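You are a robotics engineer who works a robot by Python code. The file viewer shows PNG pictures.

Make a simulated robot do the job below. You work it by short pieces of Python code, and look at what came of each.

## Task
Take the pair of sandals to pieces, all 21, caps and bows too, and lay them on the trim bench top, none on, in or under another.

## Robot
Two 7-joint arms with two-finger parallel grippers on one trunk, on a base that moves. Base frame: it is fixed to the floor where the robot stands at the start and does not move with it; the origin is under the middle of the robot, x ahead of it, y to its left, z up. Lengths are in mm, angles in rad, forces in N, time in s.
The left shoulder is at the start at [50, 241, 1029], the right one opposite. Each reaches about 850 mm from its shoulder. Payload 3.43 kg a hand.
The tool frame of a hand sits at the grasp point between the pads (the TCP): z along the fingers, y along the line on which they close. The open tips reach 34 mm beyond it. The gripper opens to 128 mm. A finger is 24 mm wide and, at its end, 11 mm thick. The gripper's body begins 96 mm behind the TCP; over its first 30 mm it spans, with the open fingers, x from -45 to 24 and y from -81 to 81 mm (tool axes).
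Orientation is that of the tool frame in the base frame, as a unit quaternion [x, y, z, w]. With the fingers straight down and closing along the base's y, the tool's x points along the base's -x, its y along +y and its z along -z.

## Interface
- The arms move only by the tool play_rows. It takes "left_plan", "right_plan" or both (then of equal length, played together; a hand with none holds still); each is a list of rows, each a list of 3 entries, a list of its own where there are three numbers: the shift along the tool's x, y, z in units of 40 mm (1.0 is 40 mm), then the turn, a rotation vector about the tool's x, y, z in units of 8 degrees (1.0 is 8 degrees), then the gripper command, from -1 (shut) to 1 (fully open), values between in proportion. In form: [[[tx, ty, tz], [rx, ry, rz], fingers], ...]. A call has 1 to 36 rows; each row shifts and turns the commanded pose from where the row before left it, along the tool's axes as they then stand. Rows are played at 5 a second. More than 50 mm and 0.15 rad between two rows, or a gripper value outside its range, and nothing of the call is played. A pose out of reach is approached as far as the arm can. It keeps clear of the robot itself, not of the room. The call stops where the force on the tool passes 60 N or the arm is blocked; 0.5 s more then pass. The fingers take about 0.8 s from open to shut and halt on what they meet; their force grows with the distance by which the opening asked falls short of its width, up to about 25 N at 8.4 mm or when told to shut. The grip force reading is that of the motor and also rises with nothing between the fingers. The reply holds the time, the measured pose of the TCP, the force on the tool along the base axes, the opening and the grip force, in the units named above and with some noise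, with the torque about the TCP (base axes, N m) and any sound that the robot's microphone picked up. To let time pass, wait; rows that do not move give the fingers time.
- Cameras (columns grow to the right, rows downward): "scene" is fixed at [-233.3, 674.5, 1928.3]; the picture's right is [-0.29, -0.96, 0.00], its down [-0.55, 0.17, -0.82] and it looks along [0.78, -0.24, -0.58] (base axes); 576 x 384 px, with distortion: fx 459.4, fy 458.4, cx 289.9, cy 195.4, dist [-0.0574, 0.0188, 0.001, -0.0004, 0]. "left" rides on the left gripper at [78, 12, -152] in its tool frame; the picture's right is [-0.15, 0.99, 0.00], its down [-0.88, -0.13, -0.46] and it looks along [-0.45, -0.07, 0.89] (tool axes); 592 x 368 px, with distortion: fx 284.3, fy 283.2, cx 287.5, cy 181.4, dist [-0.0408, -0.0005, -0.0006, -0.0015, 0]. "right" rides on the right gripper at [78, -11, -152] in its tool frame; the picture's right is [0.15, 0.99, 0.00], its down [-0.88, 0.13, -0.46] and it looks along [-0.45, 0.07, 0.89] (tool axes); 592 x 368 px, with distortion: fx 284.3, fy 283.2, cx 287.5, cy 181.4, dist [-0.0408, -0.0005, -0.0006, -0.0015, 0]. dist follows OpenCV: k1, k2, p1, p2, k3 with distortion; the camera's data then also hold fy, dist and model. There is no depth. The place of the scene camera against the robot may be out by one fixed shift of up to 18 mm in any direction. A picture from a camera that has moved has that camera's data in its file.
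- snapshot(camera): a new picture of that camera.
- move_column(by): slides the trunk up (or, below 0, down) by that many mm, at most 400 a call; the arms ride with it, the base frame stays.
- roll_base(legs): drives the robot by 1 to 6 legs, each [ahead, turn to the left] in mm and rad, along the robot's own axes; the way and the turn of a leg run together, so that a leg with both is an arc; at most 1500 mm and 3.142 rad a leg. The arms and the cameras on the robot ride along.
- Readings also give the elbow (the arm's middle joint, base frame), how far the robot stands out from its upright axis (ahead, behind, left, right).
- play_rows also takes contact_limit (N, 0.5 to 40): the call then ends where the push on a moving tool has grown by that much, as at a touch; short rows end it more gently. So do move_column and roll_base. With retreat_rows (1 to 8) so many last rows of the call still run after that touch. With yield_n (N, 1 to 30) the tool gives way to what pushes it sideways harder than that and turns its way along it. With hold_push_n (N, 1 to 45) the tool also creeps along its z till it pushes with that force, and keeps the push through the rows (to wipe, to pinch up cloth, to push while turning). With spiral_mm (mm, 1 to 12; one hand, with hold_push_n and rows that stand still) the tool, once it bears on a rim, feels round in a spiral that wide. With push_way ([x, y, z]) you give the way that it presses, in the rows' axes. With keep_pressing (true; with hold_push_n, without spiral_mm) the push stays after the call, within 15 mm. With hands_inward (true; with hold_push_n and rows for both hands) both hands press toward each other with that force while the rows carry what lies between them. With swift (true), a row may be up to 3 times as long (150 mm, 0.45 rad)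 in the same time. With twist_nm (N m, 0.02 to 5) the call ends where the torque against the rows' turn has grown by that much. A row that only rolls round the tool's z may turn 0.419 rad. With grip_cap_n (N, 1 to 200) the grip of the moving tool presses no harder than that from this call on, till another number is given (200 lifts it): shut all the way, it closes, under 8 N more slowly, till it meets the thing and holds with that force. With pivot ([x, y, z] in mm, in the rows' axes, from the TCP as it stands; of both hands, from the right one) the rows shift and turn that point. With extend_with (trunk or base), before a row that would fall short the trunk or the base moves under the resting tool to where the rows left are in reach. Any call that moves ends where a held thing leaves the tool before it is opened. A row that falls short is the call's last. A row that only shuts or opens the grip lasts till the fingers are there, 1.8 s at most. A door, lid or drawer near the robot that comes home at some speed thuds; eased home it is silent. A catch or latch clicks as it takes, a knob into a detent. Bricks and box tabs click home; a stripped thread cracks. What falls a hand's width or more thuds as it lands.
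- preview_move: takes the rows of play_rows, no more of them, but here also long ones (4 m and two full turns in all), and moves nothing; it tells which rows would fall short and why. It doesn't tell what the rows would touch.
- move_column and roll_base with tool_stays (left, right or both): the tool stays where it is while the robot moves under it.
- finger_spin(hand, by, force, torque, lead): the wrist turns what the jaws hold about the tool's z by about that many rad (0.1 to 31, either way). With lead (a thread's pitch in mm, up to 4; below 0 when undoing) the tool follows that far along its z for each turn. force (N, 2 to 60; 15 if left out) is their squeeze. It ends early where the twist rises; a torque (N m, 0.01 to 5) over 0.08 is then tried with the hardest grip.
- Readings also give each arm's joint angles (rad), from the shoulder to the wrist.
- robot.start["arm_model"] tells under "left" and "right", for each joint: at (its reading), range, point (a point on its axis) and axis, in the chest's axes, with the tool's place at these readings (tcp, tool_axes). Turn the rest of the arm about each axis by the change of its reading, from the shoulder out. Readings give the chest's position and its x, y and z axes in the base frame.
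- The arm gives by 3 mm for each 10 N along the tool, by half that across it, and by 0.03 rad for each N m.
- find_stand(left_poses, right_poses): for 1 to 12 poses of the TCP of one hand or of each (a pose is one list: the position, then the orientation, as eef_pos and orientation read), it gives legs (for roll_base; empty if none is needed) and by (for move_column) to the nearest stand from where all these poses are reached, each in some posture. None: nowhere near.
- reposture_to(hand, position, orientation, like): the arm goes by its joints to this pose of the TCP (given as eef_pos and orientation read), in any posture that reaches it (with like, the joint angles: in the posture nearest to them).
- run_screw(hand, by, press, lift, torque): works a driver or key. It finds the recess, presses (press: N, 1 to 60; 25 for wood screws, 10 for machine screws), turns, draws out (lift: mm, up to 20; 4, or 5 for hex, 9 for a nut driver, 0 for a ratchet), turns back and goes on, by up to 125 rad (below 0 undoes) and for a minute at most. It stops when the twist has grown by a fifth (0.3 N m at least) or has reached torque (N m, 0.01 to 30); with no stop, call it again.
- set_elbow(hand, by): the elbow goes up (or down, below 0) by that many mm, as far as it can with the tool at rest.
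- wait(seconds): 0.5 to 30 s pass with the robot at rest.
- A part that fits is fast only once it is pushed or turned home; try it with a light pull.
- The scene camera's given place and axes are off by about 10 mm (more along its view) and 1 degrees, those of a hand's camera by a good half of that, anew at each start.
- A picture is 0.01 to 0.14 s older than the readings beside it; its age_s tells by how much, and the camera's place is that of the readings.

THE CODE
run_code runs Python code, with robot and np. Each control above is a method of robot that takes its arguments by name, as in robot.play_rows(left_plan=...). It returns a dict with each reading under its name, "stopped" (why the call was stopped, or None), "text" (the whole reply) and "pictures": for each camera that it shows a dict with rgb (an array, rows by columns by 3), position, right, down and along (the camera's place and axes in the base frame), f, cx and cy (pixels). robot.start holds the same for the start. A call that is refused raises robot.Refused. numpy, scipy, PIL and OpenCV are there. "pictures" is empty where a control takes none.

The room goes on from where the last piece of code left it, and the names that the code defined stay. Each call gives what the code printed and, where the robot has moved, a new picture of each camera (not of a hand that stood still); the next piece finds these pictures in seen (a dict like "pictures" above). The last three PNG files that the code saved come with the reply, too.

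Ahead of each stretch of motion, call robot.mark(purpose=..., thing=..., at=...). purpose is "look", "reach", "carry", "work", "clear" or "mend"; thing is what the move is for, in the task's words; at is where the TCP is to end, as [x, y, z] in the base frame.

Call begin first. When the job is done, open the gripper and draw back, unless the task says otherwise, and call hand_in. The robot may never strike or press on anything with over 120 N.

Request:
begin()

```text
The code runs in /workdir/runs/start0.
time_s: 0.0
left_eef_pos: [213.0, 305.5, 1137.5]
left_orientation: [-0.001, 1.0, -0.001, 0.0]
left_contact_force: [0.0, 1.8, -0.5]
left_torque: [-0.01, 0.01, -0.02]
left_finger_gap: 128.3
left_grasp_force: 0.1
left_joint angles: [0.272, 2.248, 0.634, 1.906, -0.515, 2.011, -2.407]
left_elbow: [12.9, 473.8, 1228.8]
right_eef_pos: [304.9, -3.4, 1165.4]
right_orientation: [0.0, 1.0, 0.001, 0.0]
right_contact_force: [1.0, -0.6, 0.3]
right_torque: [-0.03, -0.04, -0.01]
right_finger_gap: 128.1
right_grasp_force: 0.0
right_joint angles: [2.405, 0.138, -1.367, 1.297, -0.78, 2.011, -1.707]
right_elbow: [254.1, -264.7, 1264.5]
trunk travel left (down, up): [-200.0, 201.0]
robot x, y, heading: [0.6, 0.4, -0.0]
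stands out: [350.0, 280.0, 550.0, 330.0]
chest position: [-1.0, 0.3, 1028.4]
chest axes: [[1.0, 0.0, 0.0], [0.0, 1.0, 0.0], [0.0, 0.0, 1.0]]
at 0 s; pictures: scene, right, left
```

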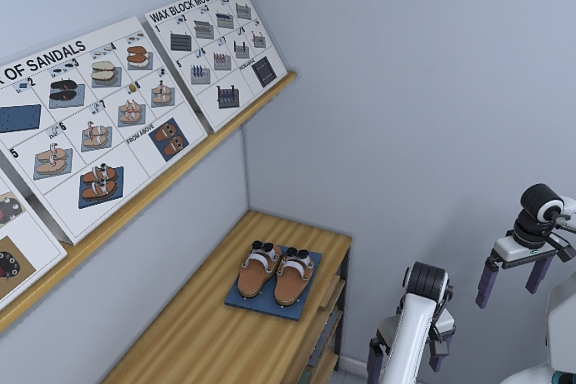

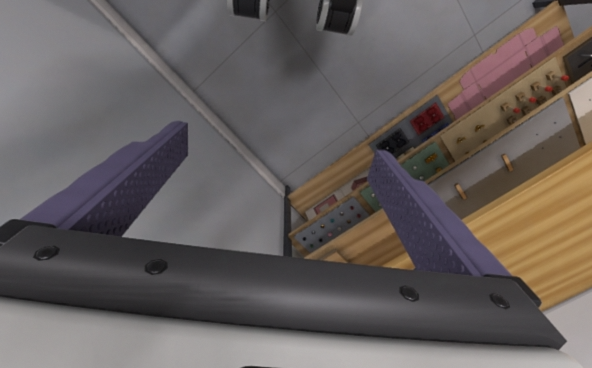

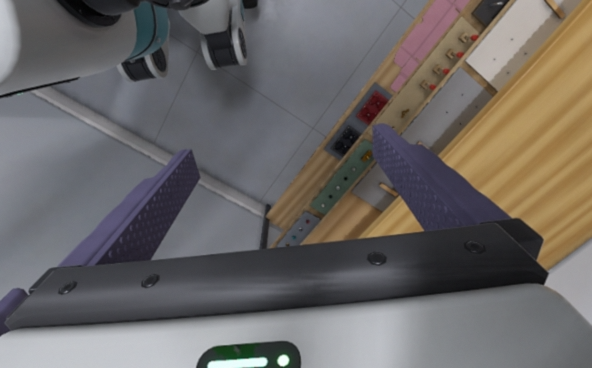

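```python
import cv2, json
from PIL import Image
print(robot.start.keys())
P=robot.start['pictures']
for k,v in P.items():
    print(k,{a:(b if a!='rgb' else b.shape) for a,b in v.items()})
def crop(im,box,s,name):
    x0,y0,x1,y1=box
    c=im[y0:y1,x0:x1]
    c=cv2.resize(c,None,fx=s,fy=s,interpolation=cv2.INTER_CUBIC)
    Image.fromarray(c).save(name)
im=P['scene']['rgb']
crop(im,(0,0,220,250),5,'a.png')
crop(im,(205,220,345,335),8,'b.png')
print(robot.start['arm_model'])
print(robot.start['text'])
```

```text
dict_keys(['stopped', 'text', 'time_s', 'left_eef_pos', 'left_orientation', 'left_contact_force', 'left_torque', 'left_finger_gap', 'left_grasp_force', 'left_joint angles', 'left_elbow', 'right_eef_pos', 'right_orientation', 'right_contact_force', 'right_torque', 'right_finger_gap', 'right_grasp_force', 'right_joint angles', 'right_elbow', 'trunk travel left (down, up)', 'robot x, y, heading', 'stands out', 'chest position', 'chest axes', 'pictures', 'arm_model'])
scene {'position': array([-233.3,  674.5, 1928.3]), 'right': array([-0.2904, -0.9569,  0.    ]), 'down': array([-0.551 ,  0.1672, -0.8176]), 'along': array([ 0.7823, -0.2374, -0.5758]), 'f': 459.4, 'cx': 289.9, 'cy': 195.4, 'fy': 458.4, 'dist': array([-0.0574,  0.0188,  0.001 , -0.0004,  0.    ]), 'model': 'radial', 'age_s': 0.051, 'rgb': (384, 576, 3)}
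right {'position': array([ 228.8,  -13.3, 1317.1]), 'right': array([-0.1479,  0.989 ,  0.0015]), 'down': array([0.8801, 0.1309, 0.4563]), 'along': array([ 0.4511,  0.0688, -0.8898]), 'f': 284.3, 'cx': 287.5, 'cy': 181.4, 'fy': 283.2, 'dist': array([-0.0408, -0.0005, -0.0006, -0.0015,  0.    ]), 'model': 'radial', 'age_s': 0.036, 'rgb': (368, 592, 3)}
left {'position': array([ 136.3,  317.7, 1288.7]), 'right': array([ 1.458e-01,  9.893e-01, -1.000e-04]), 'down': array([ 0.8813, -0.1298,  0.4545]), 'along': array([ 0.4497, -0.0664, -0.8908]), 'f': 284.3, 'cx': 287.5, 'cy': 181.4, 'fy': 283.2, 'dist': array([-0.0408, -0.0005, -0.0006, -0.0015,  0.    ]), 'model': 'radial', 'age_s': 0.049, 'rgb': (368, 592, 3)}
{'left': {'at': [0.27227, 2.24781, 0.63338, 1.90642, -0.51487, 2.00992, -2.40663], 'range': [[-1.15192, 2.96706], [-0.40143, 2.56563], [-2.56563, 2.56563], [0.03491, 2.51327], [-2.86234, 2.86234], [-2.00713, 2.00713], [-3.00197, 3.00197]], 'point': [[50.0, 176.8, 0.0], [50.0, 241.2, 0.0], [34.3, 313.6, 56.1], [10.8, 475.3, 200.3], [76.4, 429.4, 256.9], [213.3, 305.6, 343.7], [213.3, 305.6, 288.7]], 'axis': [[0.0, -1.0, 0.0], [0.9631, 0.0, 0.269], [0.1685, -0.7794, -0.6034], [0.739, 0.505, -0.4459], [-0.6714, 0.6068, -0.4254], [0.6706, 0.7418, -0.0002], [-0.0001, 0.0004, 1.0]], 'slides': [False, False, False, False, False, False, False], 'tcp': [213.4, 305.5, 107.7], 'tool_axes': [[-1.0, 0.0, -0.0001], [0.0, 1.0, -0.0004], [0.0001, -0.0004, -1.0]]}, 'right': {'at': [2.40576, 0.13875, -1.36642, 1.29748, -0.78034, 2.00992, -1.70641], 'range': [[-1.15192, 2.96706], [-0.40143, 2.56563], [-2.56563, 2.56563], [0.03491, 2.51327], [-2.86234, 2.86234], [-2.00713, 2.00713], [-3.00197, 3.00197]], 'point': [[50.0, -176.7, 0.0], [50.0, -241.1, 0.0], [111.8, -254.0, 68.3], [254.9, -264.6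, 232.3], [279.7, -186.5, 286.1], [304.7, -3.6, 373.0], [304.7, -3.5, 318.0]], 'axis': [[0.0, -1.0, 0.0], [0.7413, 0.0, -0.6712], [0.6648, -0.1383, 0.7341], [-0.7447, -0.201, 0.6365], [0.1221, 0.8964, 0.426], [-0.9908, 0.135, -0.0001], [0.0002, 0.001, -1.0]], 'slides': [False, False, False, False, False, False, False], 'tcp': [304.7, -3.4, 137.0], 'tool_axes': [[-1.0, -0.0002, -0.0002], [-0.0002, 1.0, 0.001], [0.0002, 0.001, -1.0]]}}
time_s: 0.0
left_eef_pos: [213.0, 305.5, 1137.5]
left_orientation: [-0.001, 1.0, -0.001, 0.0]
left_contact_force: [0.0, 1.8, -0.5]
left_torque: [-0.01, 0.01, -0.02]
left_finger_gap: 128.3
left_grasp_force: 0.1
left_joint angles: [0.272, 2.248, 0.634, 1.906, -0.515, 2.011, -2.407]
left_elbow: [12.9, 473.8, 1228.8]
right_eef_pos: [304.9, -3.4, 1165.4]
right_orientation: [0.0, 1.0, 0.001, 0.0]
right_contact_force: [1.0, -0.6, 0.3]
right_torque: [-0.03, -0.04, -0.01]
right_finger_gap: 128.1
right_grasp_force: 0.0
right_joint angles: [2.405, 0.138, -1.367, 1.297, -0.78, 2.011, -1.707]
right_elbow: [254.1, -264.7, 1264.5]
trunk travel left (down, up): [-200.0, 201.0]
robot x, y, heading: [0.6, 0.4, -0.0]
stands out: [350.0, 280.0, 550.0, 330.0]
chest position: [-1.0, 0.3, 1028.4]
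chest axes: [[1.0, 0.0, 0.0], [0.0, 1.0, 0.0], [0.0, 0.0, 1.0]]
at 0 s; pictures: a.png, b.png
```

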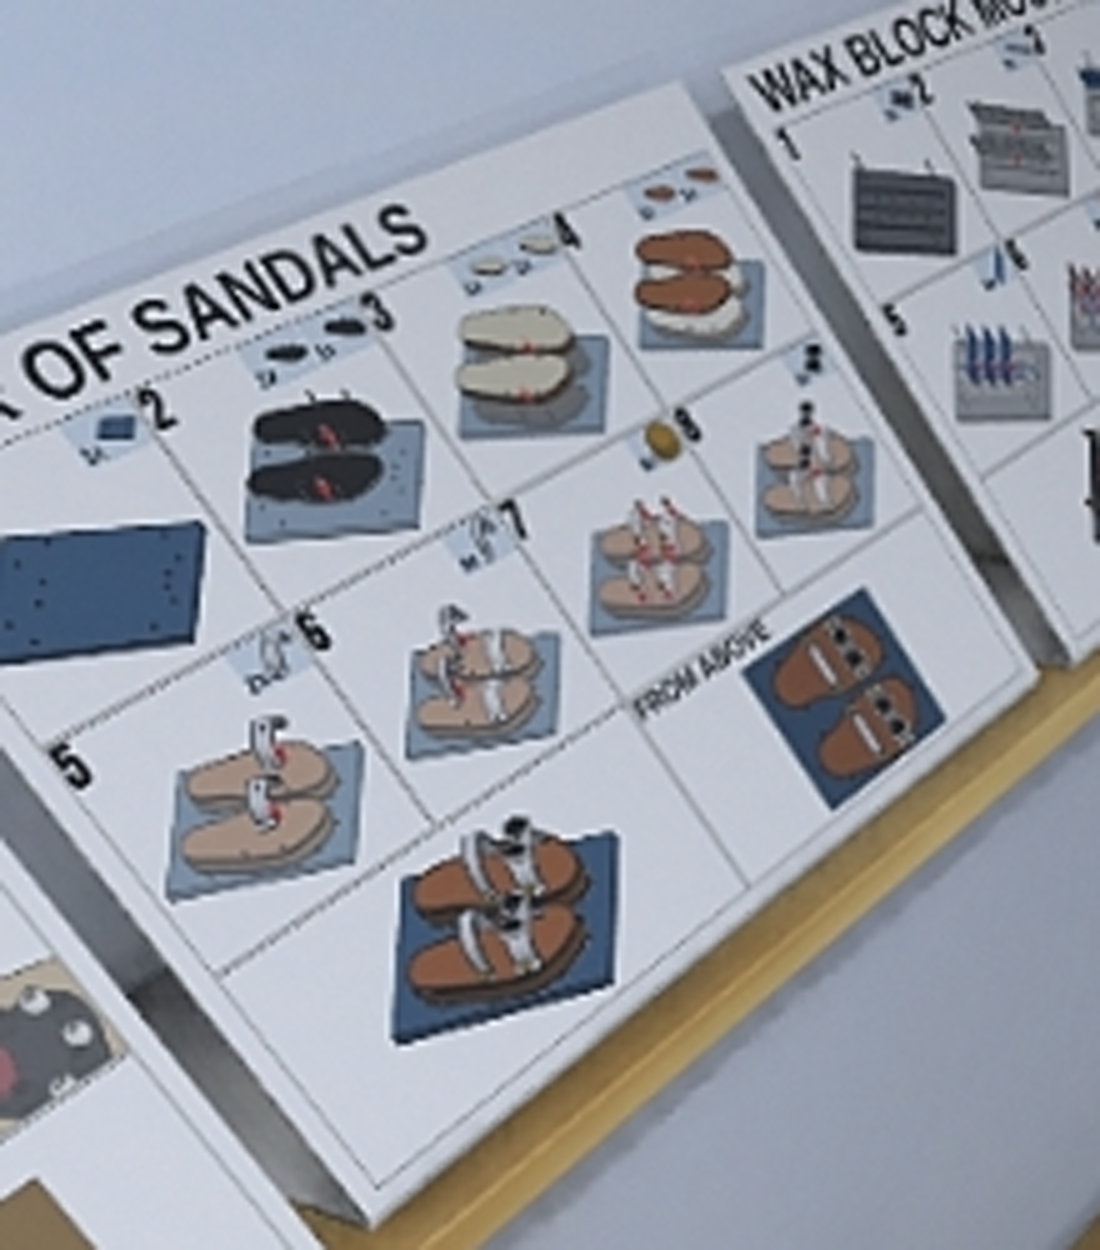

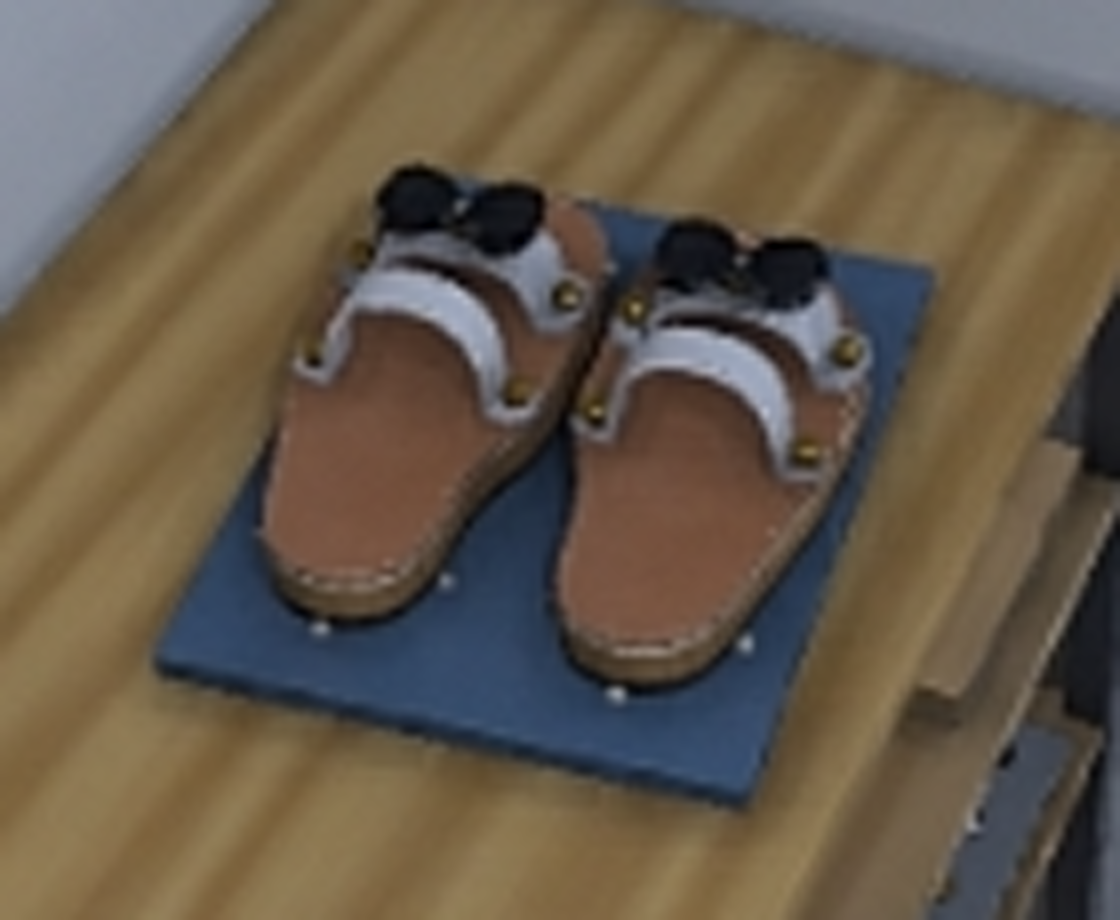

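```python
from scipy.spatial.transform import Rotation as Rot
def K_of(c): return np.array([[c['f'],0,c['cx']],[0,c['fy'],c['cy']],[0,0,1.]])
def R_of(c): return np.array([c['right'],c['down'],c['along']])
def ray(c,u,v):
    p=cv2.undistortPoints(np.array([[[u,v]]],float),K_of(c),np.array(c['dist'],float))[0,0]
    d=R_of(c).T@np.array([p[0],p[1],1.]); return d/np.linalg.norm(d)
def onz(c,u,v,z):
    d=ray(c,u,v); o=np.array(c['position']); return o+d*(z-o[2])/d[2]
def proj(c,X):
    X=np.atleast_2d(np.array(X,float))
    Y=(X-np.array(c['position']))@R_of(c).T
    p,_=cv2.projectPoints(Y,np.zeros(3),np.zeros(3),K_of(c),np.array(c['dist'],float))
    return p[:,0,:]
def tri(obs):
    A=np.zeros((3,3));b=np.zeros(3)
    for c,u,v in obs:
        d=ray(c,u,v);M=np.eye(3)-np.outer(d,d);A+=M;b+=M@np.array(c['position'])
    X=np.linalg.solve(A,b)
    return X,[np.round(proj(c,X)[0]-[u,v],1) for c,u,v in obs]
def avg(cam,n=8):
    ims=[];cs=[]
    for i in range(n):
        r=robot.snapshot(camera=cam); c=r['pictures'][cam]; ims.append(c['rgb'].astype(float)); cs.append(c)
    c=dict(cs[-1]); c['rgb']=np.clip(np.mean(ims,0),0,255).astype(np.uint8)
    for k in ['position','right','down','along']: c[k]=np.mean([x[k] for x in cs],0)
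    return c
S0=avg('scene',10); L0=avg('left',4); R0=avg('right',4)
crop(S0['rgb'],(0,0,576,384),2.5,'a.png')
crop(L0['rgb'],(0,0,592,368),2.5,'b.png')
crop(R0['rgb'],(0,0,592,368),2.5,'c.png')
for z in (700,750,800,850,900):
    print(z,[np.round(onz(S0,u,v,z)[:2]) for u,v in [(352,236),(249,209),(283,383),(102,383)]])
```

```text
700 [array([1082.,    7.]), array([1388.,  373.]), array([519., 467.]), array([671., 983.])]
750 [array([1028.,   35.]), array([1322.,  385.]), array([489., 476.]), array([634., 970.])]
800 [array([975.,  62.]), array([1256.,  398.]), array([458., 484.]), array([597., 958.])]
850 [array([921.,  89.]), array([1190.,  410.]), array([427., 493.]), array([560., 945.])]
900 [array([868., 116.]), array([1124.,  422.]), array([397., 501.]), array([524., 933.])]
at 0 s; pictures: a.png, b.png, c.png
```

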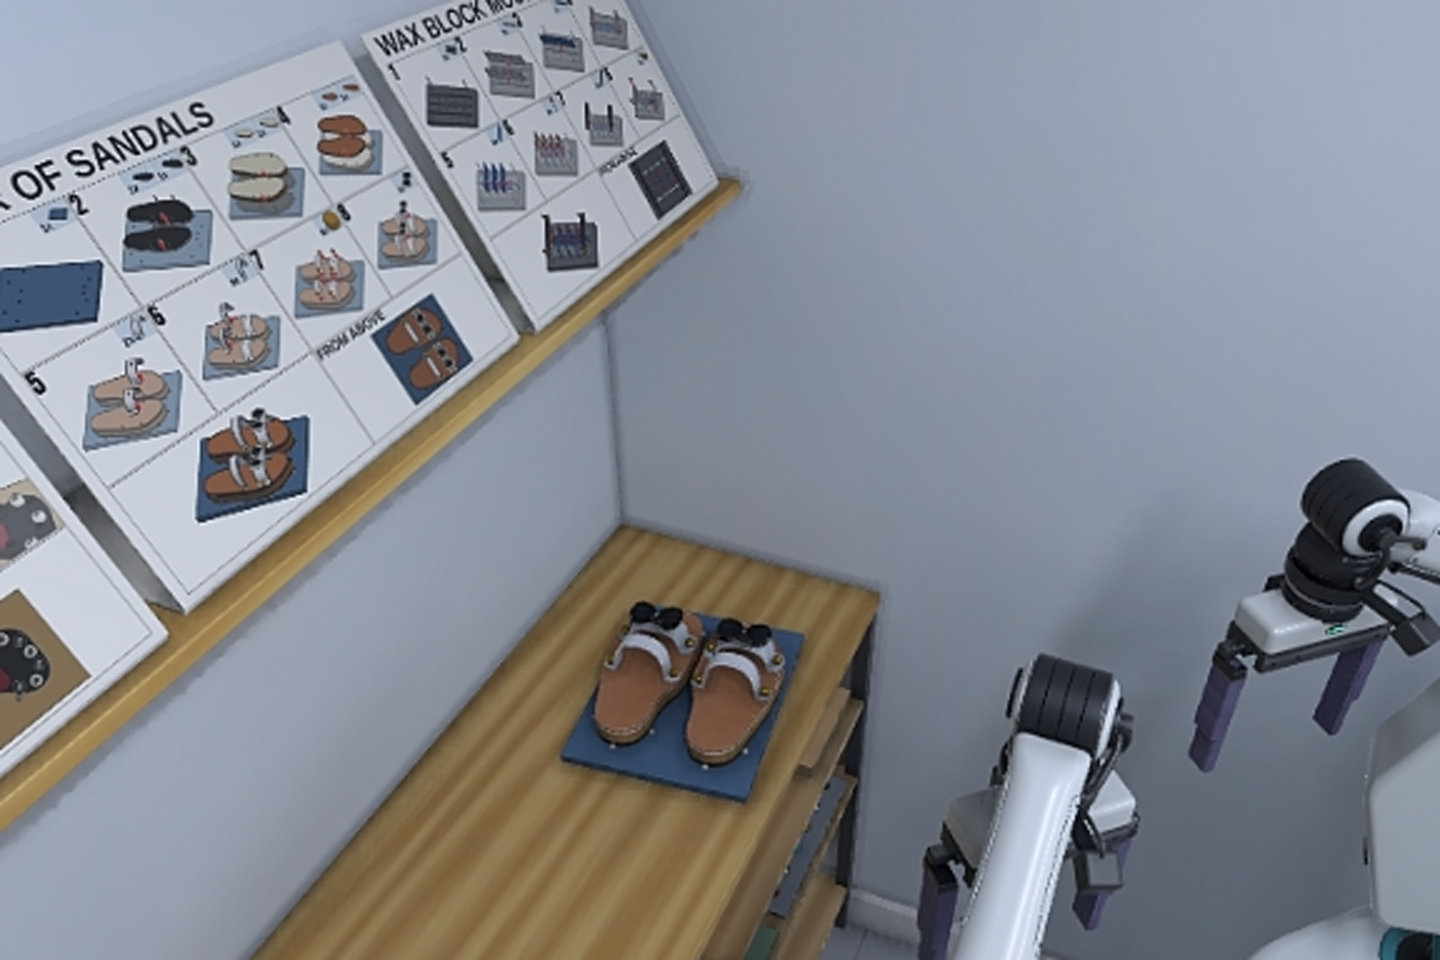

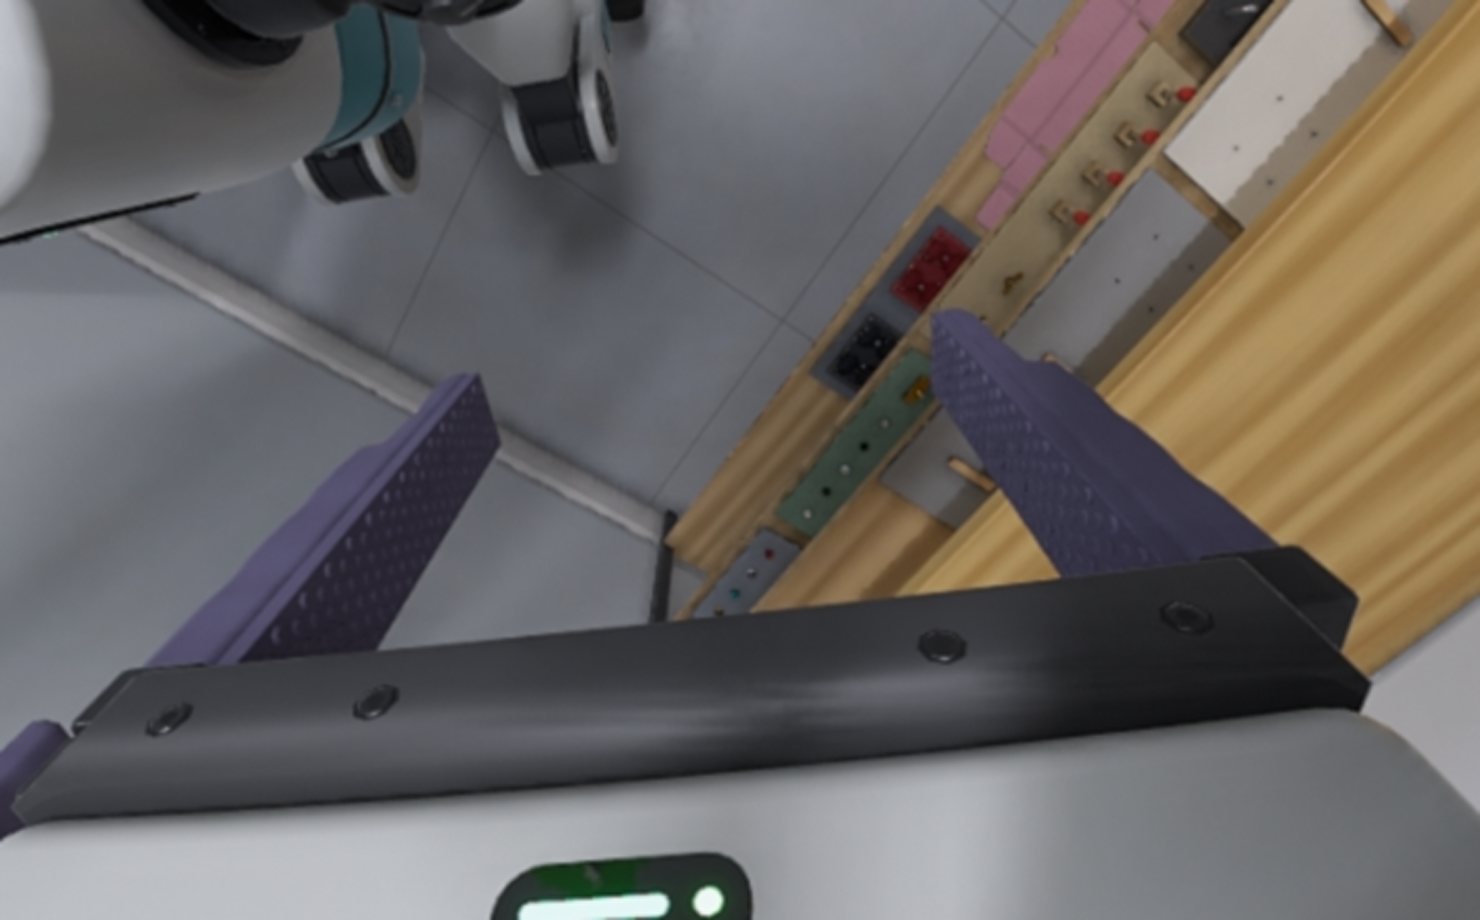

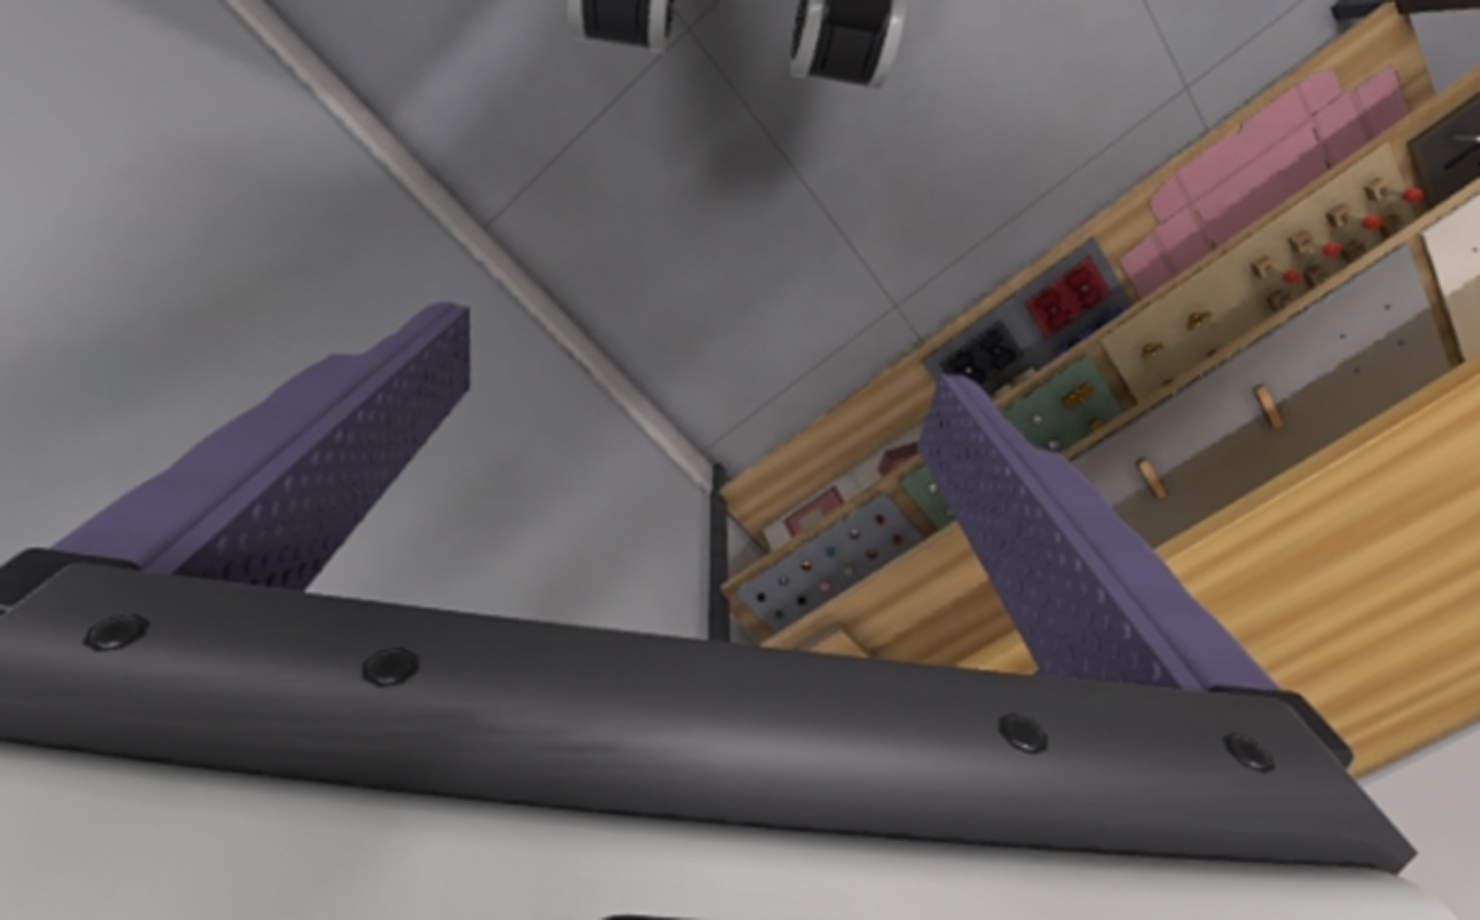

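```python
s=2.5
def px(u,v,s=2.5,x0=0,y0=0): return ((u+0.5)/s-0.5+x0,(v+0.5)/s-0.5+y0)
for z in (700,750,800,850,900):
    print(z)
    for nm,c,pts in (('L',L0,[(1478,8),(1125,385),(920,590)]),('R',R0,[(1478,380),(1170,560),(990,668)]),('S',S0,[(879,594),(790,770),(700,957)])):
        Ps=[onz(c,*px(*p),z)[:2] for p in pts]
        d=Ps[0]-Ps[-1]; d/=np.linalg.norm(d); n=np.array([d[1],-d[0]]); n*=np.sign(n[0])
        n0=np.array([0.633,0.774])
        print('  ',nm,np.round(Ps).tolist(),np.round(np.degrees(np.arctan2(n[1],n[0])),1),np.round([p@n0 for p in Ps]))
print('floor R',[np.round(onz(R0,*px(*p),0)) for p in [(262,0),(715,470),(720,468),(1335,12),(705,450),(1330,0)]])
print('floor L',[np.round(onz(L0,*px(*p),0)) for p in [(130,215),(660,515),(670,513),(655,500),(1003,20)]])
print('floor S',[np.round(onz(S0,*px(*p),0)) for p in [(845,925),(918,940)]])
```

```text
700
   L [[145.0, 891.0], [417.0, 645.0], [621.0, 457.0]] 47.6 [782. 764. 746.]
   R [[351.0, 760.0], [598.0, 536.0], [774.0, 390.0]] 48.8 [810. 793. 792.]
   S [[1075.0, 13.0], [764.0, 279.0], [524.0, 476.0]] 50.0 [691. 699. 700.]
750
   L [[144.0, 843.0], [394.0, 617.0], [580.0, 445.0]] 47.6 [743. 727. 711.]
   R [[341.0, 697.0], [568.0, 492.0], [730.0, 357.0]] 48.8 [756. 740. 739.]
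   S [[1022.0, 40.0], [723.0, 295.0], [493.0, 484.0]] 50.0 [678. 686. 687.]
800
   L [[143.0, 794.0], [370.0, 589.0], [539.0, 433.0]] 47.6 [705. 690. 676.]
   R [[331.0, 635.0], [538.0, 447.0], [686.0, 325.0]] 48.8 [701. 687. 685.]
   S [[969.0, 67.0], [683.0, 311.0], [462.0, 492.0]] 50.0 [665. 673. 674.]
850
   L [[143.0, 745.0], [346.0, 562.0], [497.0, 421.0]] 47.6 [667. 654. 641.]
   R [[322.0, 572.0], [508.0, 403.0], [642.0, 292.0]] 48.8 [646. 633. 632.]
   S [[915.0, 94.0], [642.0, 327.0], [431.0, 500.0]] 50.0 [652. 660. 660.]
900
   L [[142.0, 696.0], [322.0, 534.0], [456.0, 409.0]] 47.6 [629. 617. 606.]
   R [[312.0, 509.0], [478.0, 358.0], [598.0, 259.0]] 48.8 [591. 580. 579.]
   S [[862.0, 121.0], [602.0, 343.0], [400.0, 509.0]] 50.0 [639. 646. 647.]
floor R [array([ 191., -759.,    0.]), array([935.,  85.,   0.]), array([929.,  94.,   0.]), array([-65., 973.,   0.]), array([891.,  57.,   0.]), array([-80., 956.,  -0.])]
floor L [array([ 158., -748.,    0.]), array([913.,  75.,   0.]), array([911.,  97.,   0.]), array([875.,  71.,   0.]), array([ 88., 778.,   0.])]
floor S [array([940.,  81.,   0.]), array([869., -39.,   0.])]
at 0 s; pictures: none, as the robot has not moved
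```

```python
TH=np.radians(49.0)
def setTH(t):
    global TH,U,V,RB
    TH=t;U=np.array([np.cos(t),np.sin(t),0]);V=np.array([-np.sin(t),np.cos(t),0]);RB=np.array([U,V,[0,0,1.]]).T
setTH(TH)
def toB(p): return np.array(p)@RB
def toW(b): return RB@np.array(b,float)
for z in (830,850):
    print('bench',z,[np.round(toB(onz(S0,*px(*p),z))) for p in [(879,594),(622,523),(700,957),(255,957)]])
    print('plate',[np.round(toB(onz(S0,*px(*p,8,205,220),z+10))) for p in [(155,657),(748,793),(935,266)]])
    print('caps',[np.round(toB(onz(S0,*px(*p,8,205,220),z+45))) for p in [(312,355),(515,392),(567,297),(362,255),(595,410),(806,453),(847,351),(635,307)]])
    print('bows',[np.round(toB(onz(S0,*px(*p,8,205,220),z+85))) for p in [(460,210),(742,262)]])
# shelf: right end meets right wall
for z in (1150,1200,1250,1300,1350):
    print('shelf',z,[np.round(toB(onz(S0,*px(*p),z))) for p in [(740,183),(0,822),(607,312)]])
# rectify sheet
im=S0['rgb']
src=np.float32([px(*p,5) for p in [(683,80),(1040,680),(372,1230),(-330,430)]])
dst=np.float32([[1400,0],[1400,1100],[0,1100],[0,0]])
H=cv2.getPerspectiveTransform(src,dst)
Image.fromarray(cv2.warpPerspective(im,H,(1400,1100),flags=cv2.INTER_CUBIC)).save('a.png')
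crop(S0['rgb'],(215,230,330,325),11,'b.png')
```

```text
bench 830 [array([ 677., -652.,  830.]), array([1106., -652.,  830.]), array([666.,  -8., 830.]), array([1096.,  189.,  830.])]
plate [array([ 940., -184.,  840.]), array([ 703., -217.,  840.]), array([ 744., -518.,  840.])]
caps [array([ 946., -326.,  875.]), array([ 860., -341.,  875.]), array([ 865., -401.,  875.]), array([ 956., -389.,  875.]), array([ 826., -345.,  875.]), array([ 739., -357.,  875.]), array([ 746., -418.,  875.]), array([ 837., -407.,  875.])]
bows [array([ 909., -391.,  915.]), array([ 790., -410.,  915.])]
bench 850 [array([ 671., -629.,  850.]), array([1092., -629.,  850.]), array([661.,   3., 850.]), array([1083.,  196.,  850.])]
plate [array([ 929., -169.,  860.]), array([ 697., -202.,  860.]), array([ 737., -497.,  860.])]
caps [array([ 935., -308.,  895.]), array([ 851., -323.,  895.]), array([ 856., -381.,  895.]), array([ 945., -369.,  895.]), array([ 817., -327.,  895.]), array([ 732., -339.,  895.]), array([ 739., -399.,  895.]), array([ 828., -387.,  895.])]
bows [array([ 898., -371.,  935.]), array([ 781., -390.,  935.])]
shelf 1150 [array([ 1199., -1331.,  1150.]), array([1168.,  308., 1150.]), array([1162., -743., 1150.])]
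shelf 1200 [array([ 1144., -1206.,  1200.]), array([1116.,  328., 1200.]), array([1110., -655., 1200.])]
shelf 1250 [array([ 1090., -1081.,  1250.]), array([1064.,  348., 1250.]), array([1058., -568., 1250.])]
shelf 1300 [array([1036., -955., 1300.]), array([1012.,  368., 1300.]), array([1007., -480., 1300.])]
shelf 1350 [array([ 982., -830., 1350.]), array([ 960.,  388., 1350.]), array([ 955., -393., 1350.])]
at 0 s; pictures: a.png, b.png
```

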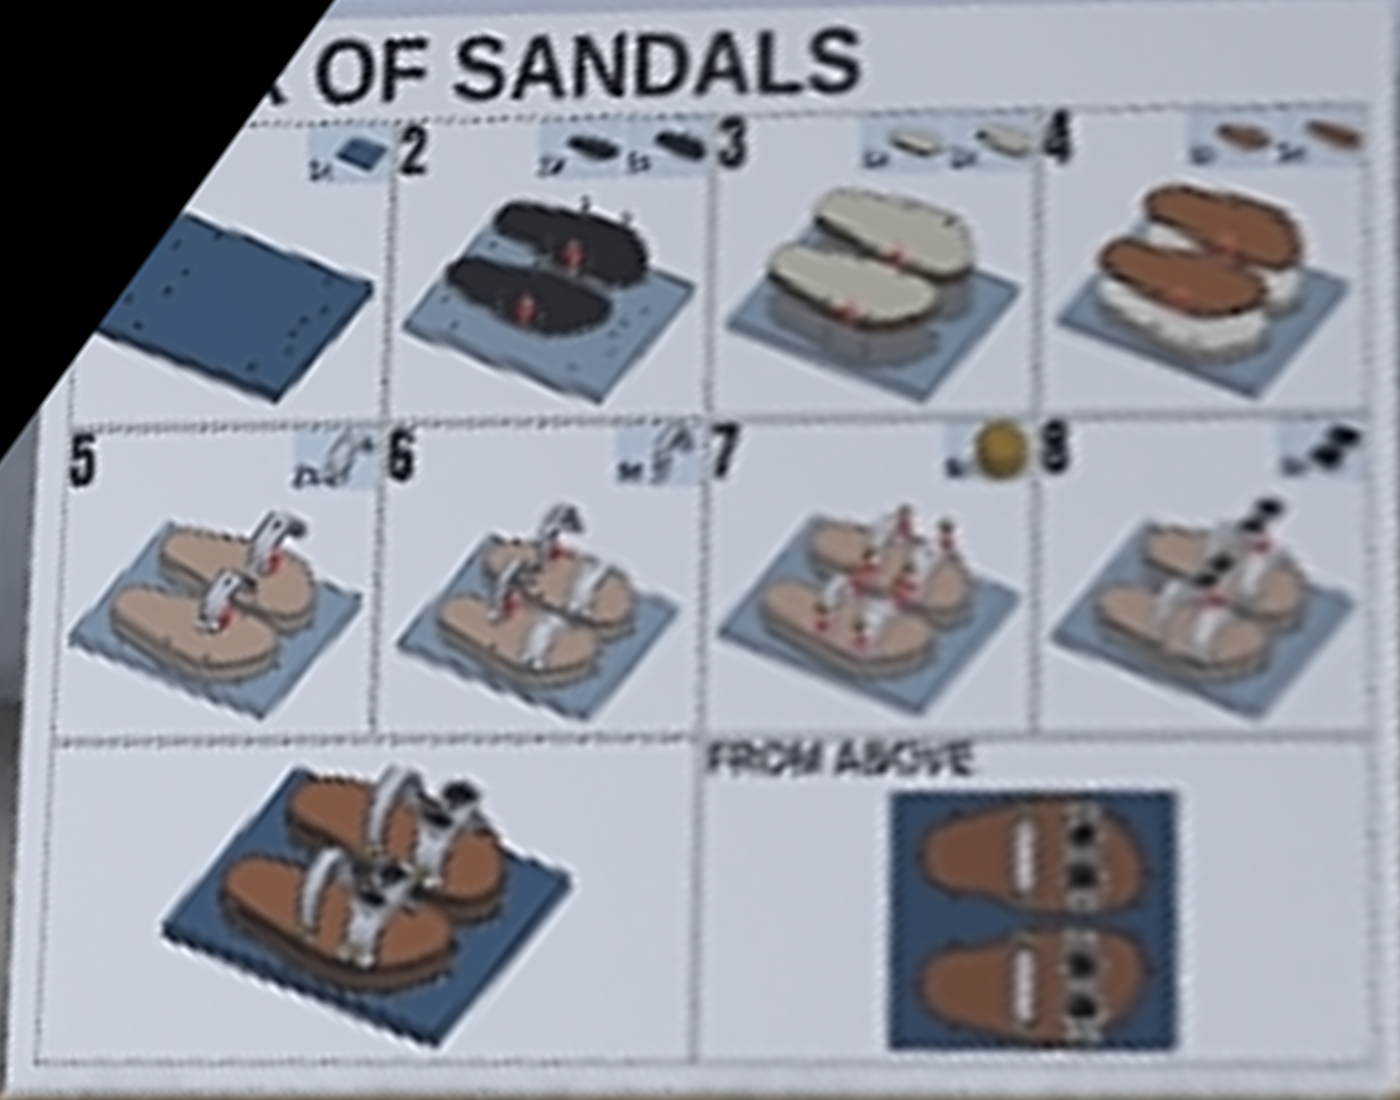

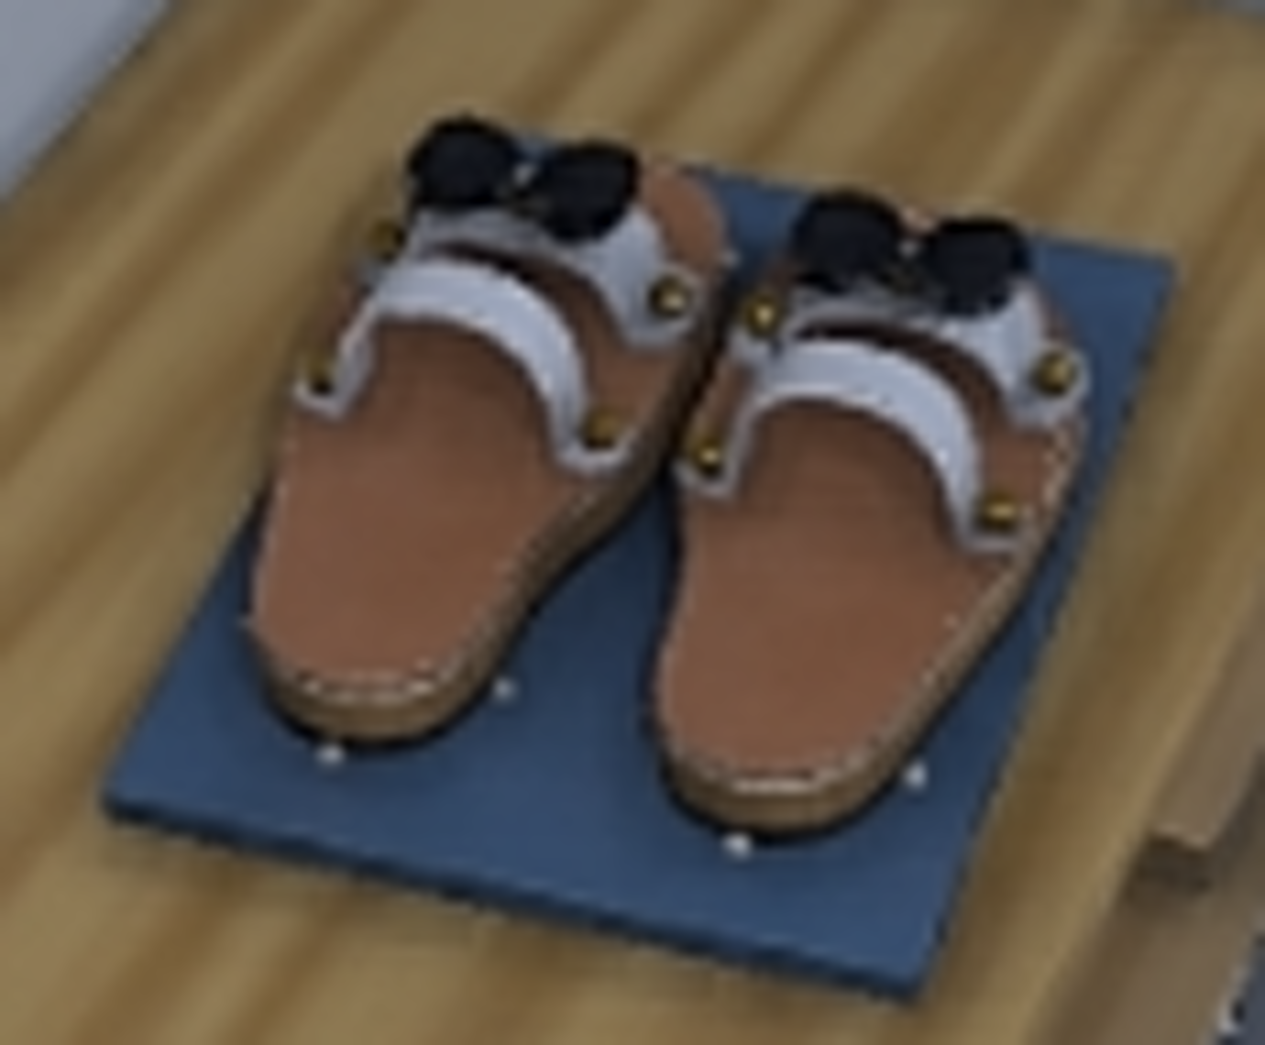

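```python
for z in (0,60,120):
    print(z,'R',[np.round(onz(R0,*px(*p),z)) for p in [(585,42),(665,50),(795,75),(880,85)]],'L',[np.round(onz(L0,*px(*p),z)) for p in [(325,203),(410,190),(530,173),(612,160)]])
print(tri([(R0,*px(795,75)),(L0,*px(530,173))]),tri([(R0,*px(880,85)),(L0,*px(612,160))]))
# common features for wall and bench
print('leg',tri([(R0,*px(720,468)),(L0,*px(670,513))]))
def Rdown(yaw):  # fingers down; yaw=0: tool x=-base x, y=+base y
    return Rot.from_euler('z',yaw).as_matrix()@np.diag([-1.,1,-1])
def pose(b,yawB):
    return list(np.round(toW(b),1))+list(np.round(Rot.from_matrix(Rdown(TH+yawB)).as_quat(),4))
r=robot.find_stand(right_poses=[pose([955,-380,905],0.13),pose([735,-345,905],0.13),pose([950,-540,875],0)])
print(r['text'])
r=robot.preview_move(right_plan=[[[-2,0,2],[0,0,0],0]])
print(r)
```

```text
0 R [array([ 183., -238.,    0.]), array([ 176., -108.,    0.]), array([180., 108.,   0.]), array([173., 251.,   0.])] L [array([ 197., -388.,   -0.]), array([ 200., -232.,    0.]), array([206., -19.,   0.]), array([206., 124.,   0.])]
60 R [array([ 185., -228.,   60.]), array([ 178., -104.,   60.]), array([182., 102.,  60.]), array([175., 239.,  60.])] L [array([ 194., -355.,   60.]), array([ 197., -206.,   60.]), array([202.,  -3.,  60.]), array([203., 133.,  60.])]
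120 R [array([ 187., -218.,  120.]), array([ 181., -100.,  120.]), array([185.,  97., 120.]), array([178., 227., 120.])] L [array([ 192., -322.,  120.]), array([ 194., -181.,  120.]), array([199.,  13., 120.]), array([200., 142., 120.])]
(array([189.9076068 ,  74.51469765, 353.77929744]), [array([-0.1, -1.3]), array([0.5, 1.1])]) (array([187.45261076, 178.28219798, 359.95216958]), [array([-0. , -0.3]), array([0.1, 0.3])])
leg (array([932.63070246,  94.2685412 , -22.55450384]), [array([-0.1, -1.3]), array([0.5, 1.3])])
legs: [[0.0, 0.197], [382.4, 0.0], [0.0, 1.374]]
by: 0.0
{'stopped': None, 'text': 'every row is in reach', 'every row is in reach': '', 'pictures': {}}
at 0 s; pictures: scene
```

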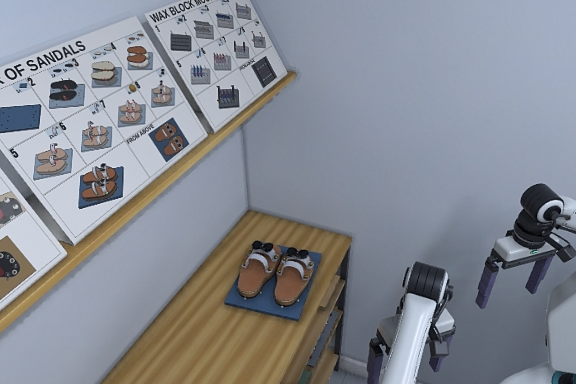

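```python
setTH(np.radians(48.4))
from scipy.optimize import fsolve
def endpose(legs,p=(0,0,0)):
    x,y,h=p
    for d,t in legs:
        c=d if abs(t)<1e-6 else 2*d/t*np.sin(t/2)
        x+=c*np.cos(h+t/2);y+=c*np.sin(h+t/2);h+=t
    return np.array([x,y,h])
goal=toW([385,-90,0])
f=lambda q:(endpose([[60,q[0]],[q[1],TH-q[0]]])[:2]-goal[:2])
q=fsolve(f,[0.5,340]); legs=[[60,float(q[0])],[float(q[1]),float(TH-q[0])]]; print(legs)
last=robot.start
def st(r):
    global last
    last=r
    print('t',r.get('time_s'),'stopped',r['stopped'])
    for h in ('left','right'):
        if h+'_eef_pos' in r:
            Rm=RB.T@Rot.from_quat(r[h+'_orientation']).as_matrix()
            print(' ',h,'B',np.round(toB(r[h+'_eef_pos']),1),'z',np.round(Rm[:,2],3),'y',np.round(Rm[:,1],3),'F',np.round(toB(r[h+'_contact_force']),1),'gap',r[h+'_finger_gap'],'gf',r[h+'_grasp_force'],'elb',np.round(toB(r[h+'_elbow'])),'q',r[h+'_joint angles'])
rt=Rot.from_euler('z',TH).apply([305,-3,0])+goal
robot.mark(purpose='reach',thing='pair of sandals',at=[float(rt[0]),float(rt[1]),1165.])
r=robot.roll_base(legs=legs); print(r['text']); st(r)
```

```text
[[60, 0.5086096502964691], [342.0991708119096, 0.33612970766878636]]
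time_s: 3.9
left_eef_pos: [226.4, 583.5, 1135.8]
left_orientation: [-0.41, 0.912, 0.0, -0.001]
left_contact_force: [-0.1, -0.4, -0.1]
left_torque: [0.01, 0.03, 0.01]
left_finger_gap: 128.3
left_grasp_force: 0.0
left_joint angles: [0.272, 2.246, 0.634, 1.908, -0.515, 2.009, -2.407]
left_elbow: [-35.0, 544.9, 1230.9]
right_eef_pos: [517.9, 446.8, 1164.9]
right_orientation: [-0.409, 0.912, 0.001, 0.0]
right_contact_force: [-0.3, 0.7, -0.5]
right_torque: [-0.02, -0.02, -0.03]
right_finger_gap: 128.1
right_grasp_force: 0.1
right_joint angles: [2.405, 0.138, -1.365, 1.297, -0.78, 2.011, -1.705]
right_elbow: [678.5, 234.5, 1259.0]
trunk travel left (down, up): [-200.0, 201.0]
robot x, y, heading: [312.5, 225.8, 0.846]
stands out: [350.0, 280.0, 550.0, 329.0]
chest position: [312.7, 221.5, 1027.5]
chest axes: [[0.6643, 0.7475, -0.0002], [-0.7475, 0.6643, 0.0], [0.0002, 0.0002, 1.0]]
t 3.9 stopped None
  left B [ 586.7  218.1 1135.8] z [-0.002  0.001 -1.   ] y [-0.     1.     0.001] F [-0.4 -0.2 -0.1] gap 128.3 gf 0.0 elb [ 384.  388. 1231.] q [0.272, 2.246, 0.634, 1.908, -0.515, 2.009, -2.407]
  right B [ 678.   -90.6 1164.9] z [ 0.001  0.002 -1.   ] y [0.002 1.    0.002] F [ 0.3  0.7 -0.5] gap 128.1 gf 0.1 elb [ 626. -352. 1259.] q [2.405, 0.138, -1.365, 1.297, -0.78, 2.011, -1.705]
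at 4 s; pictures: scene, right, left
```

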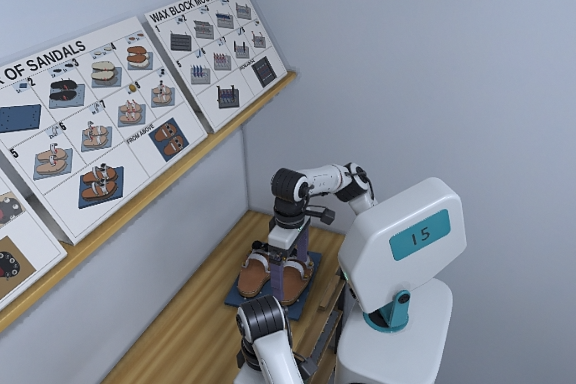

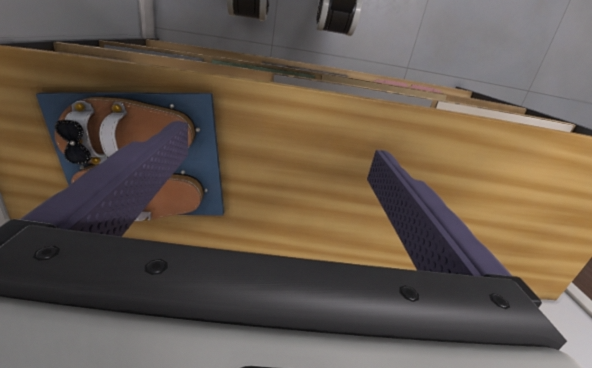

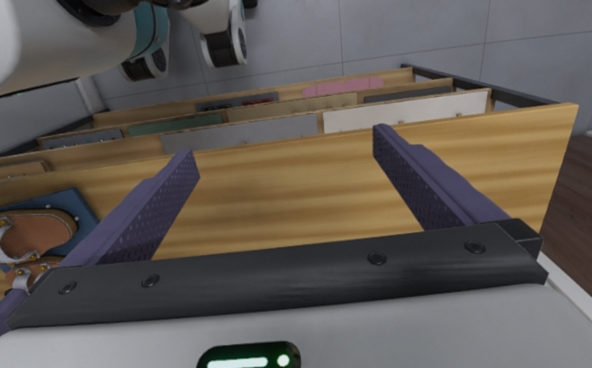

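```python
L1=avg('left',6); R1=avg('right',6)
crop(R1['rgb'],(0,30,260,260),5,'a.png')
crop(L1['rgb'],(0,150,160,320),7,'b.png')
crop(R1['rgb'],(0,0,592,368),2.5,'c.png')
```

```text
at 4 s; pictures: a.png, b.png, c.png
```

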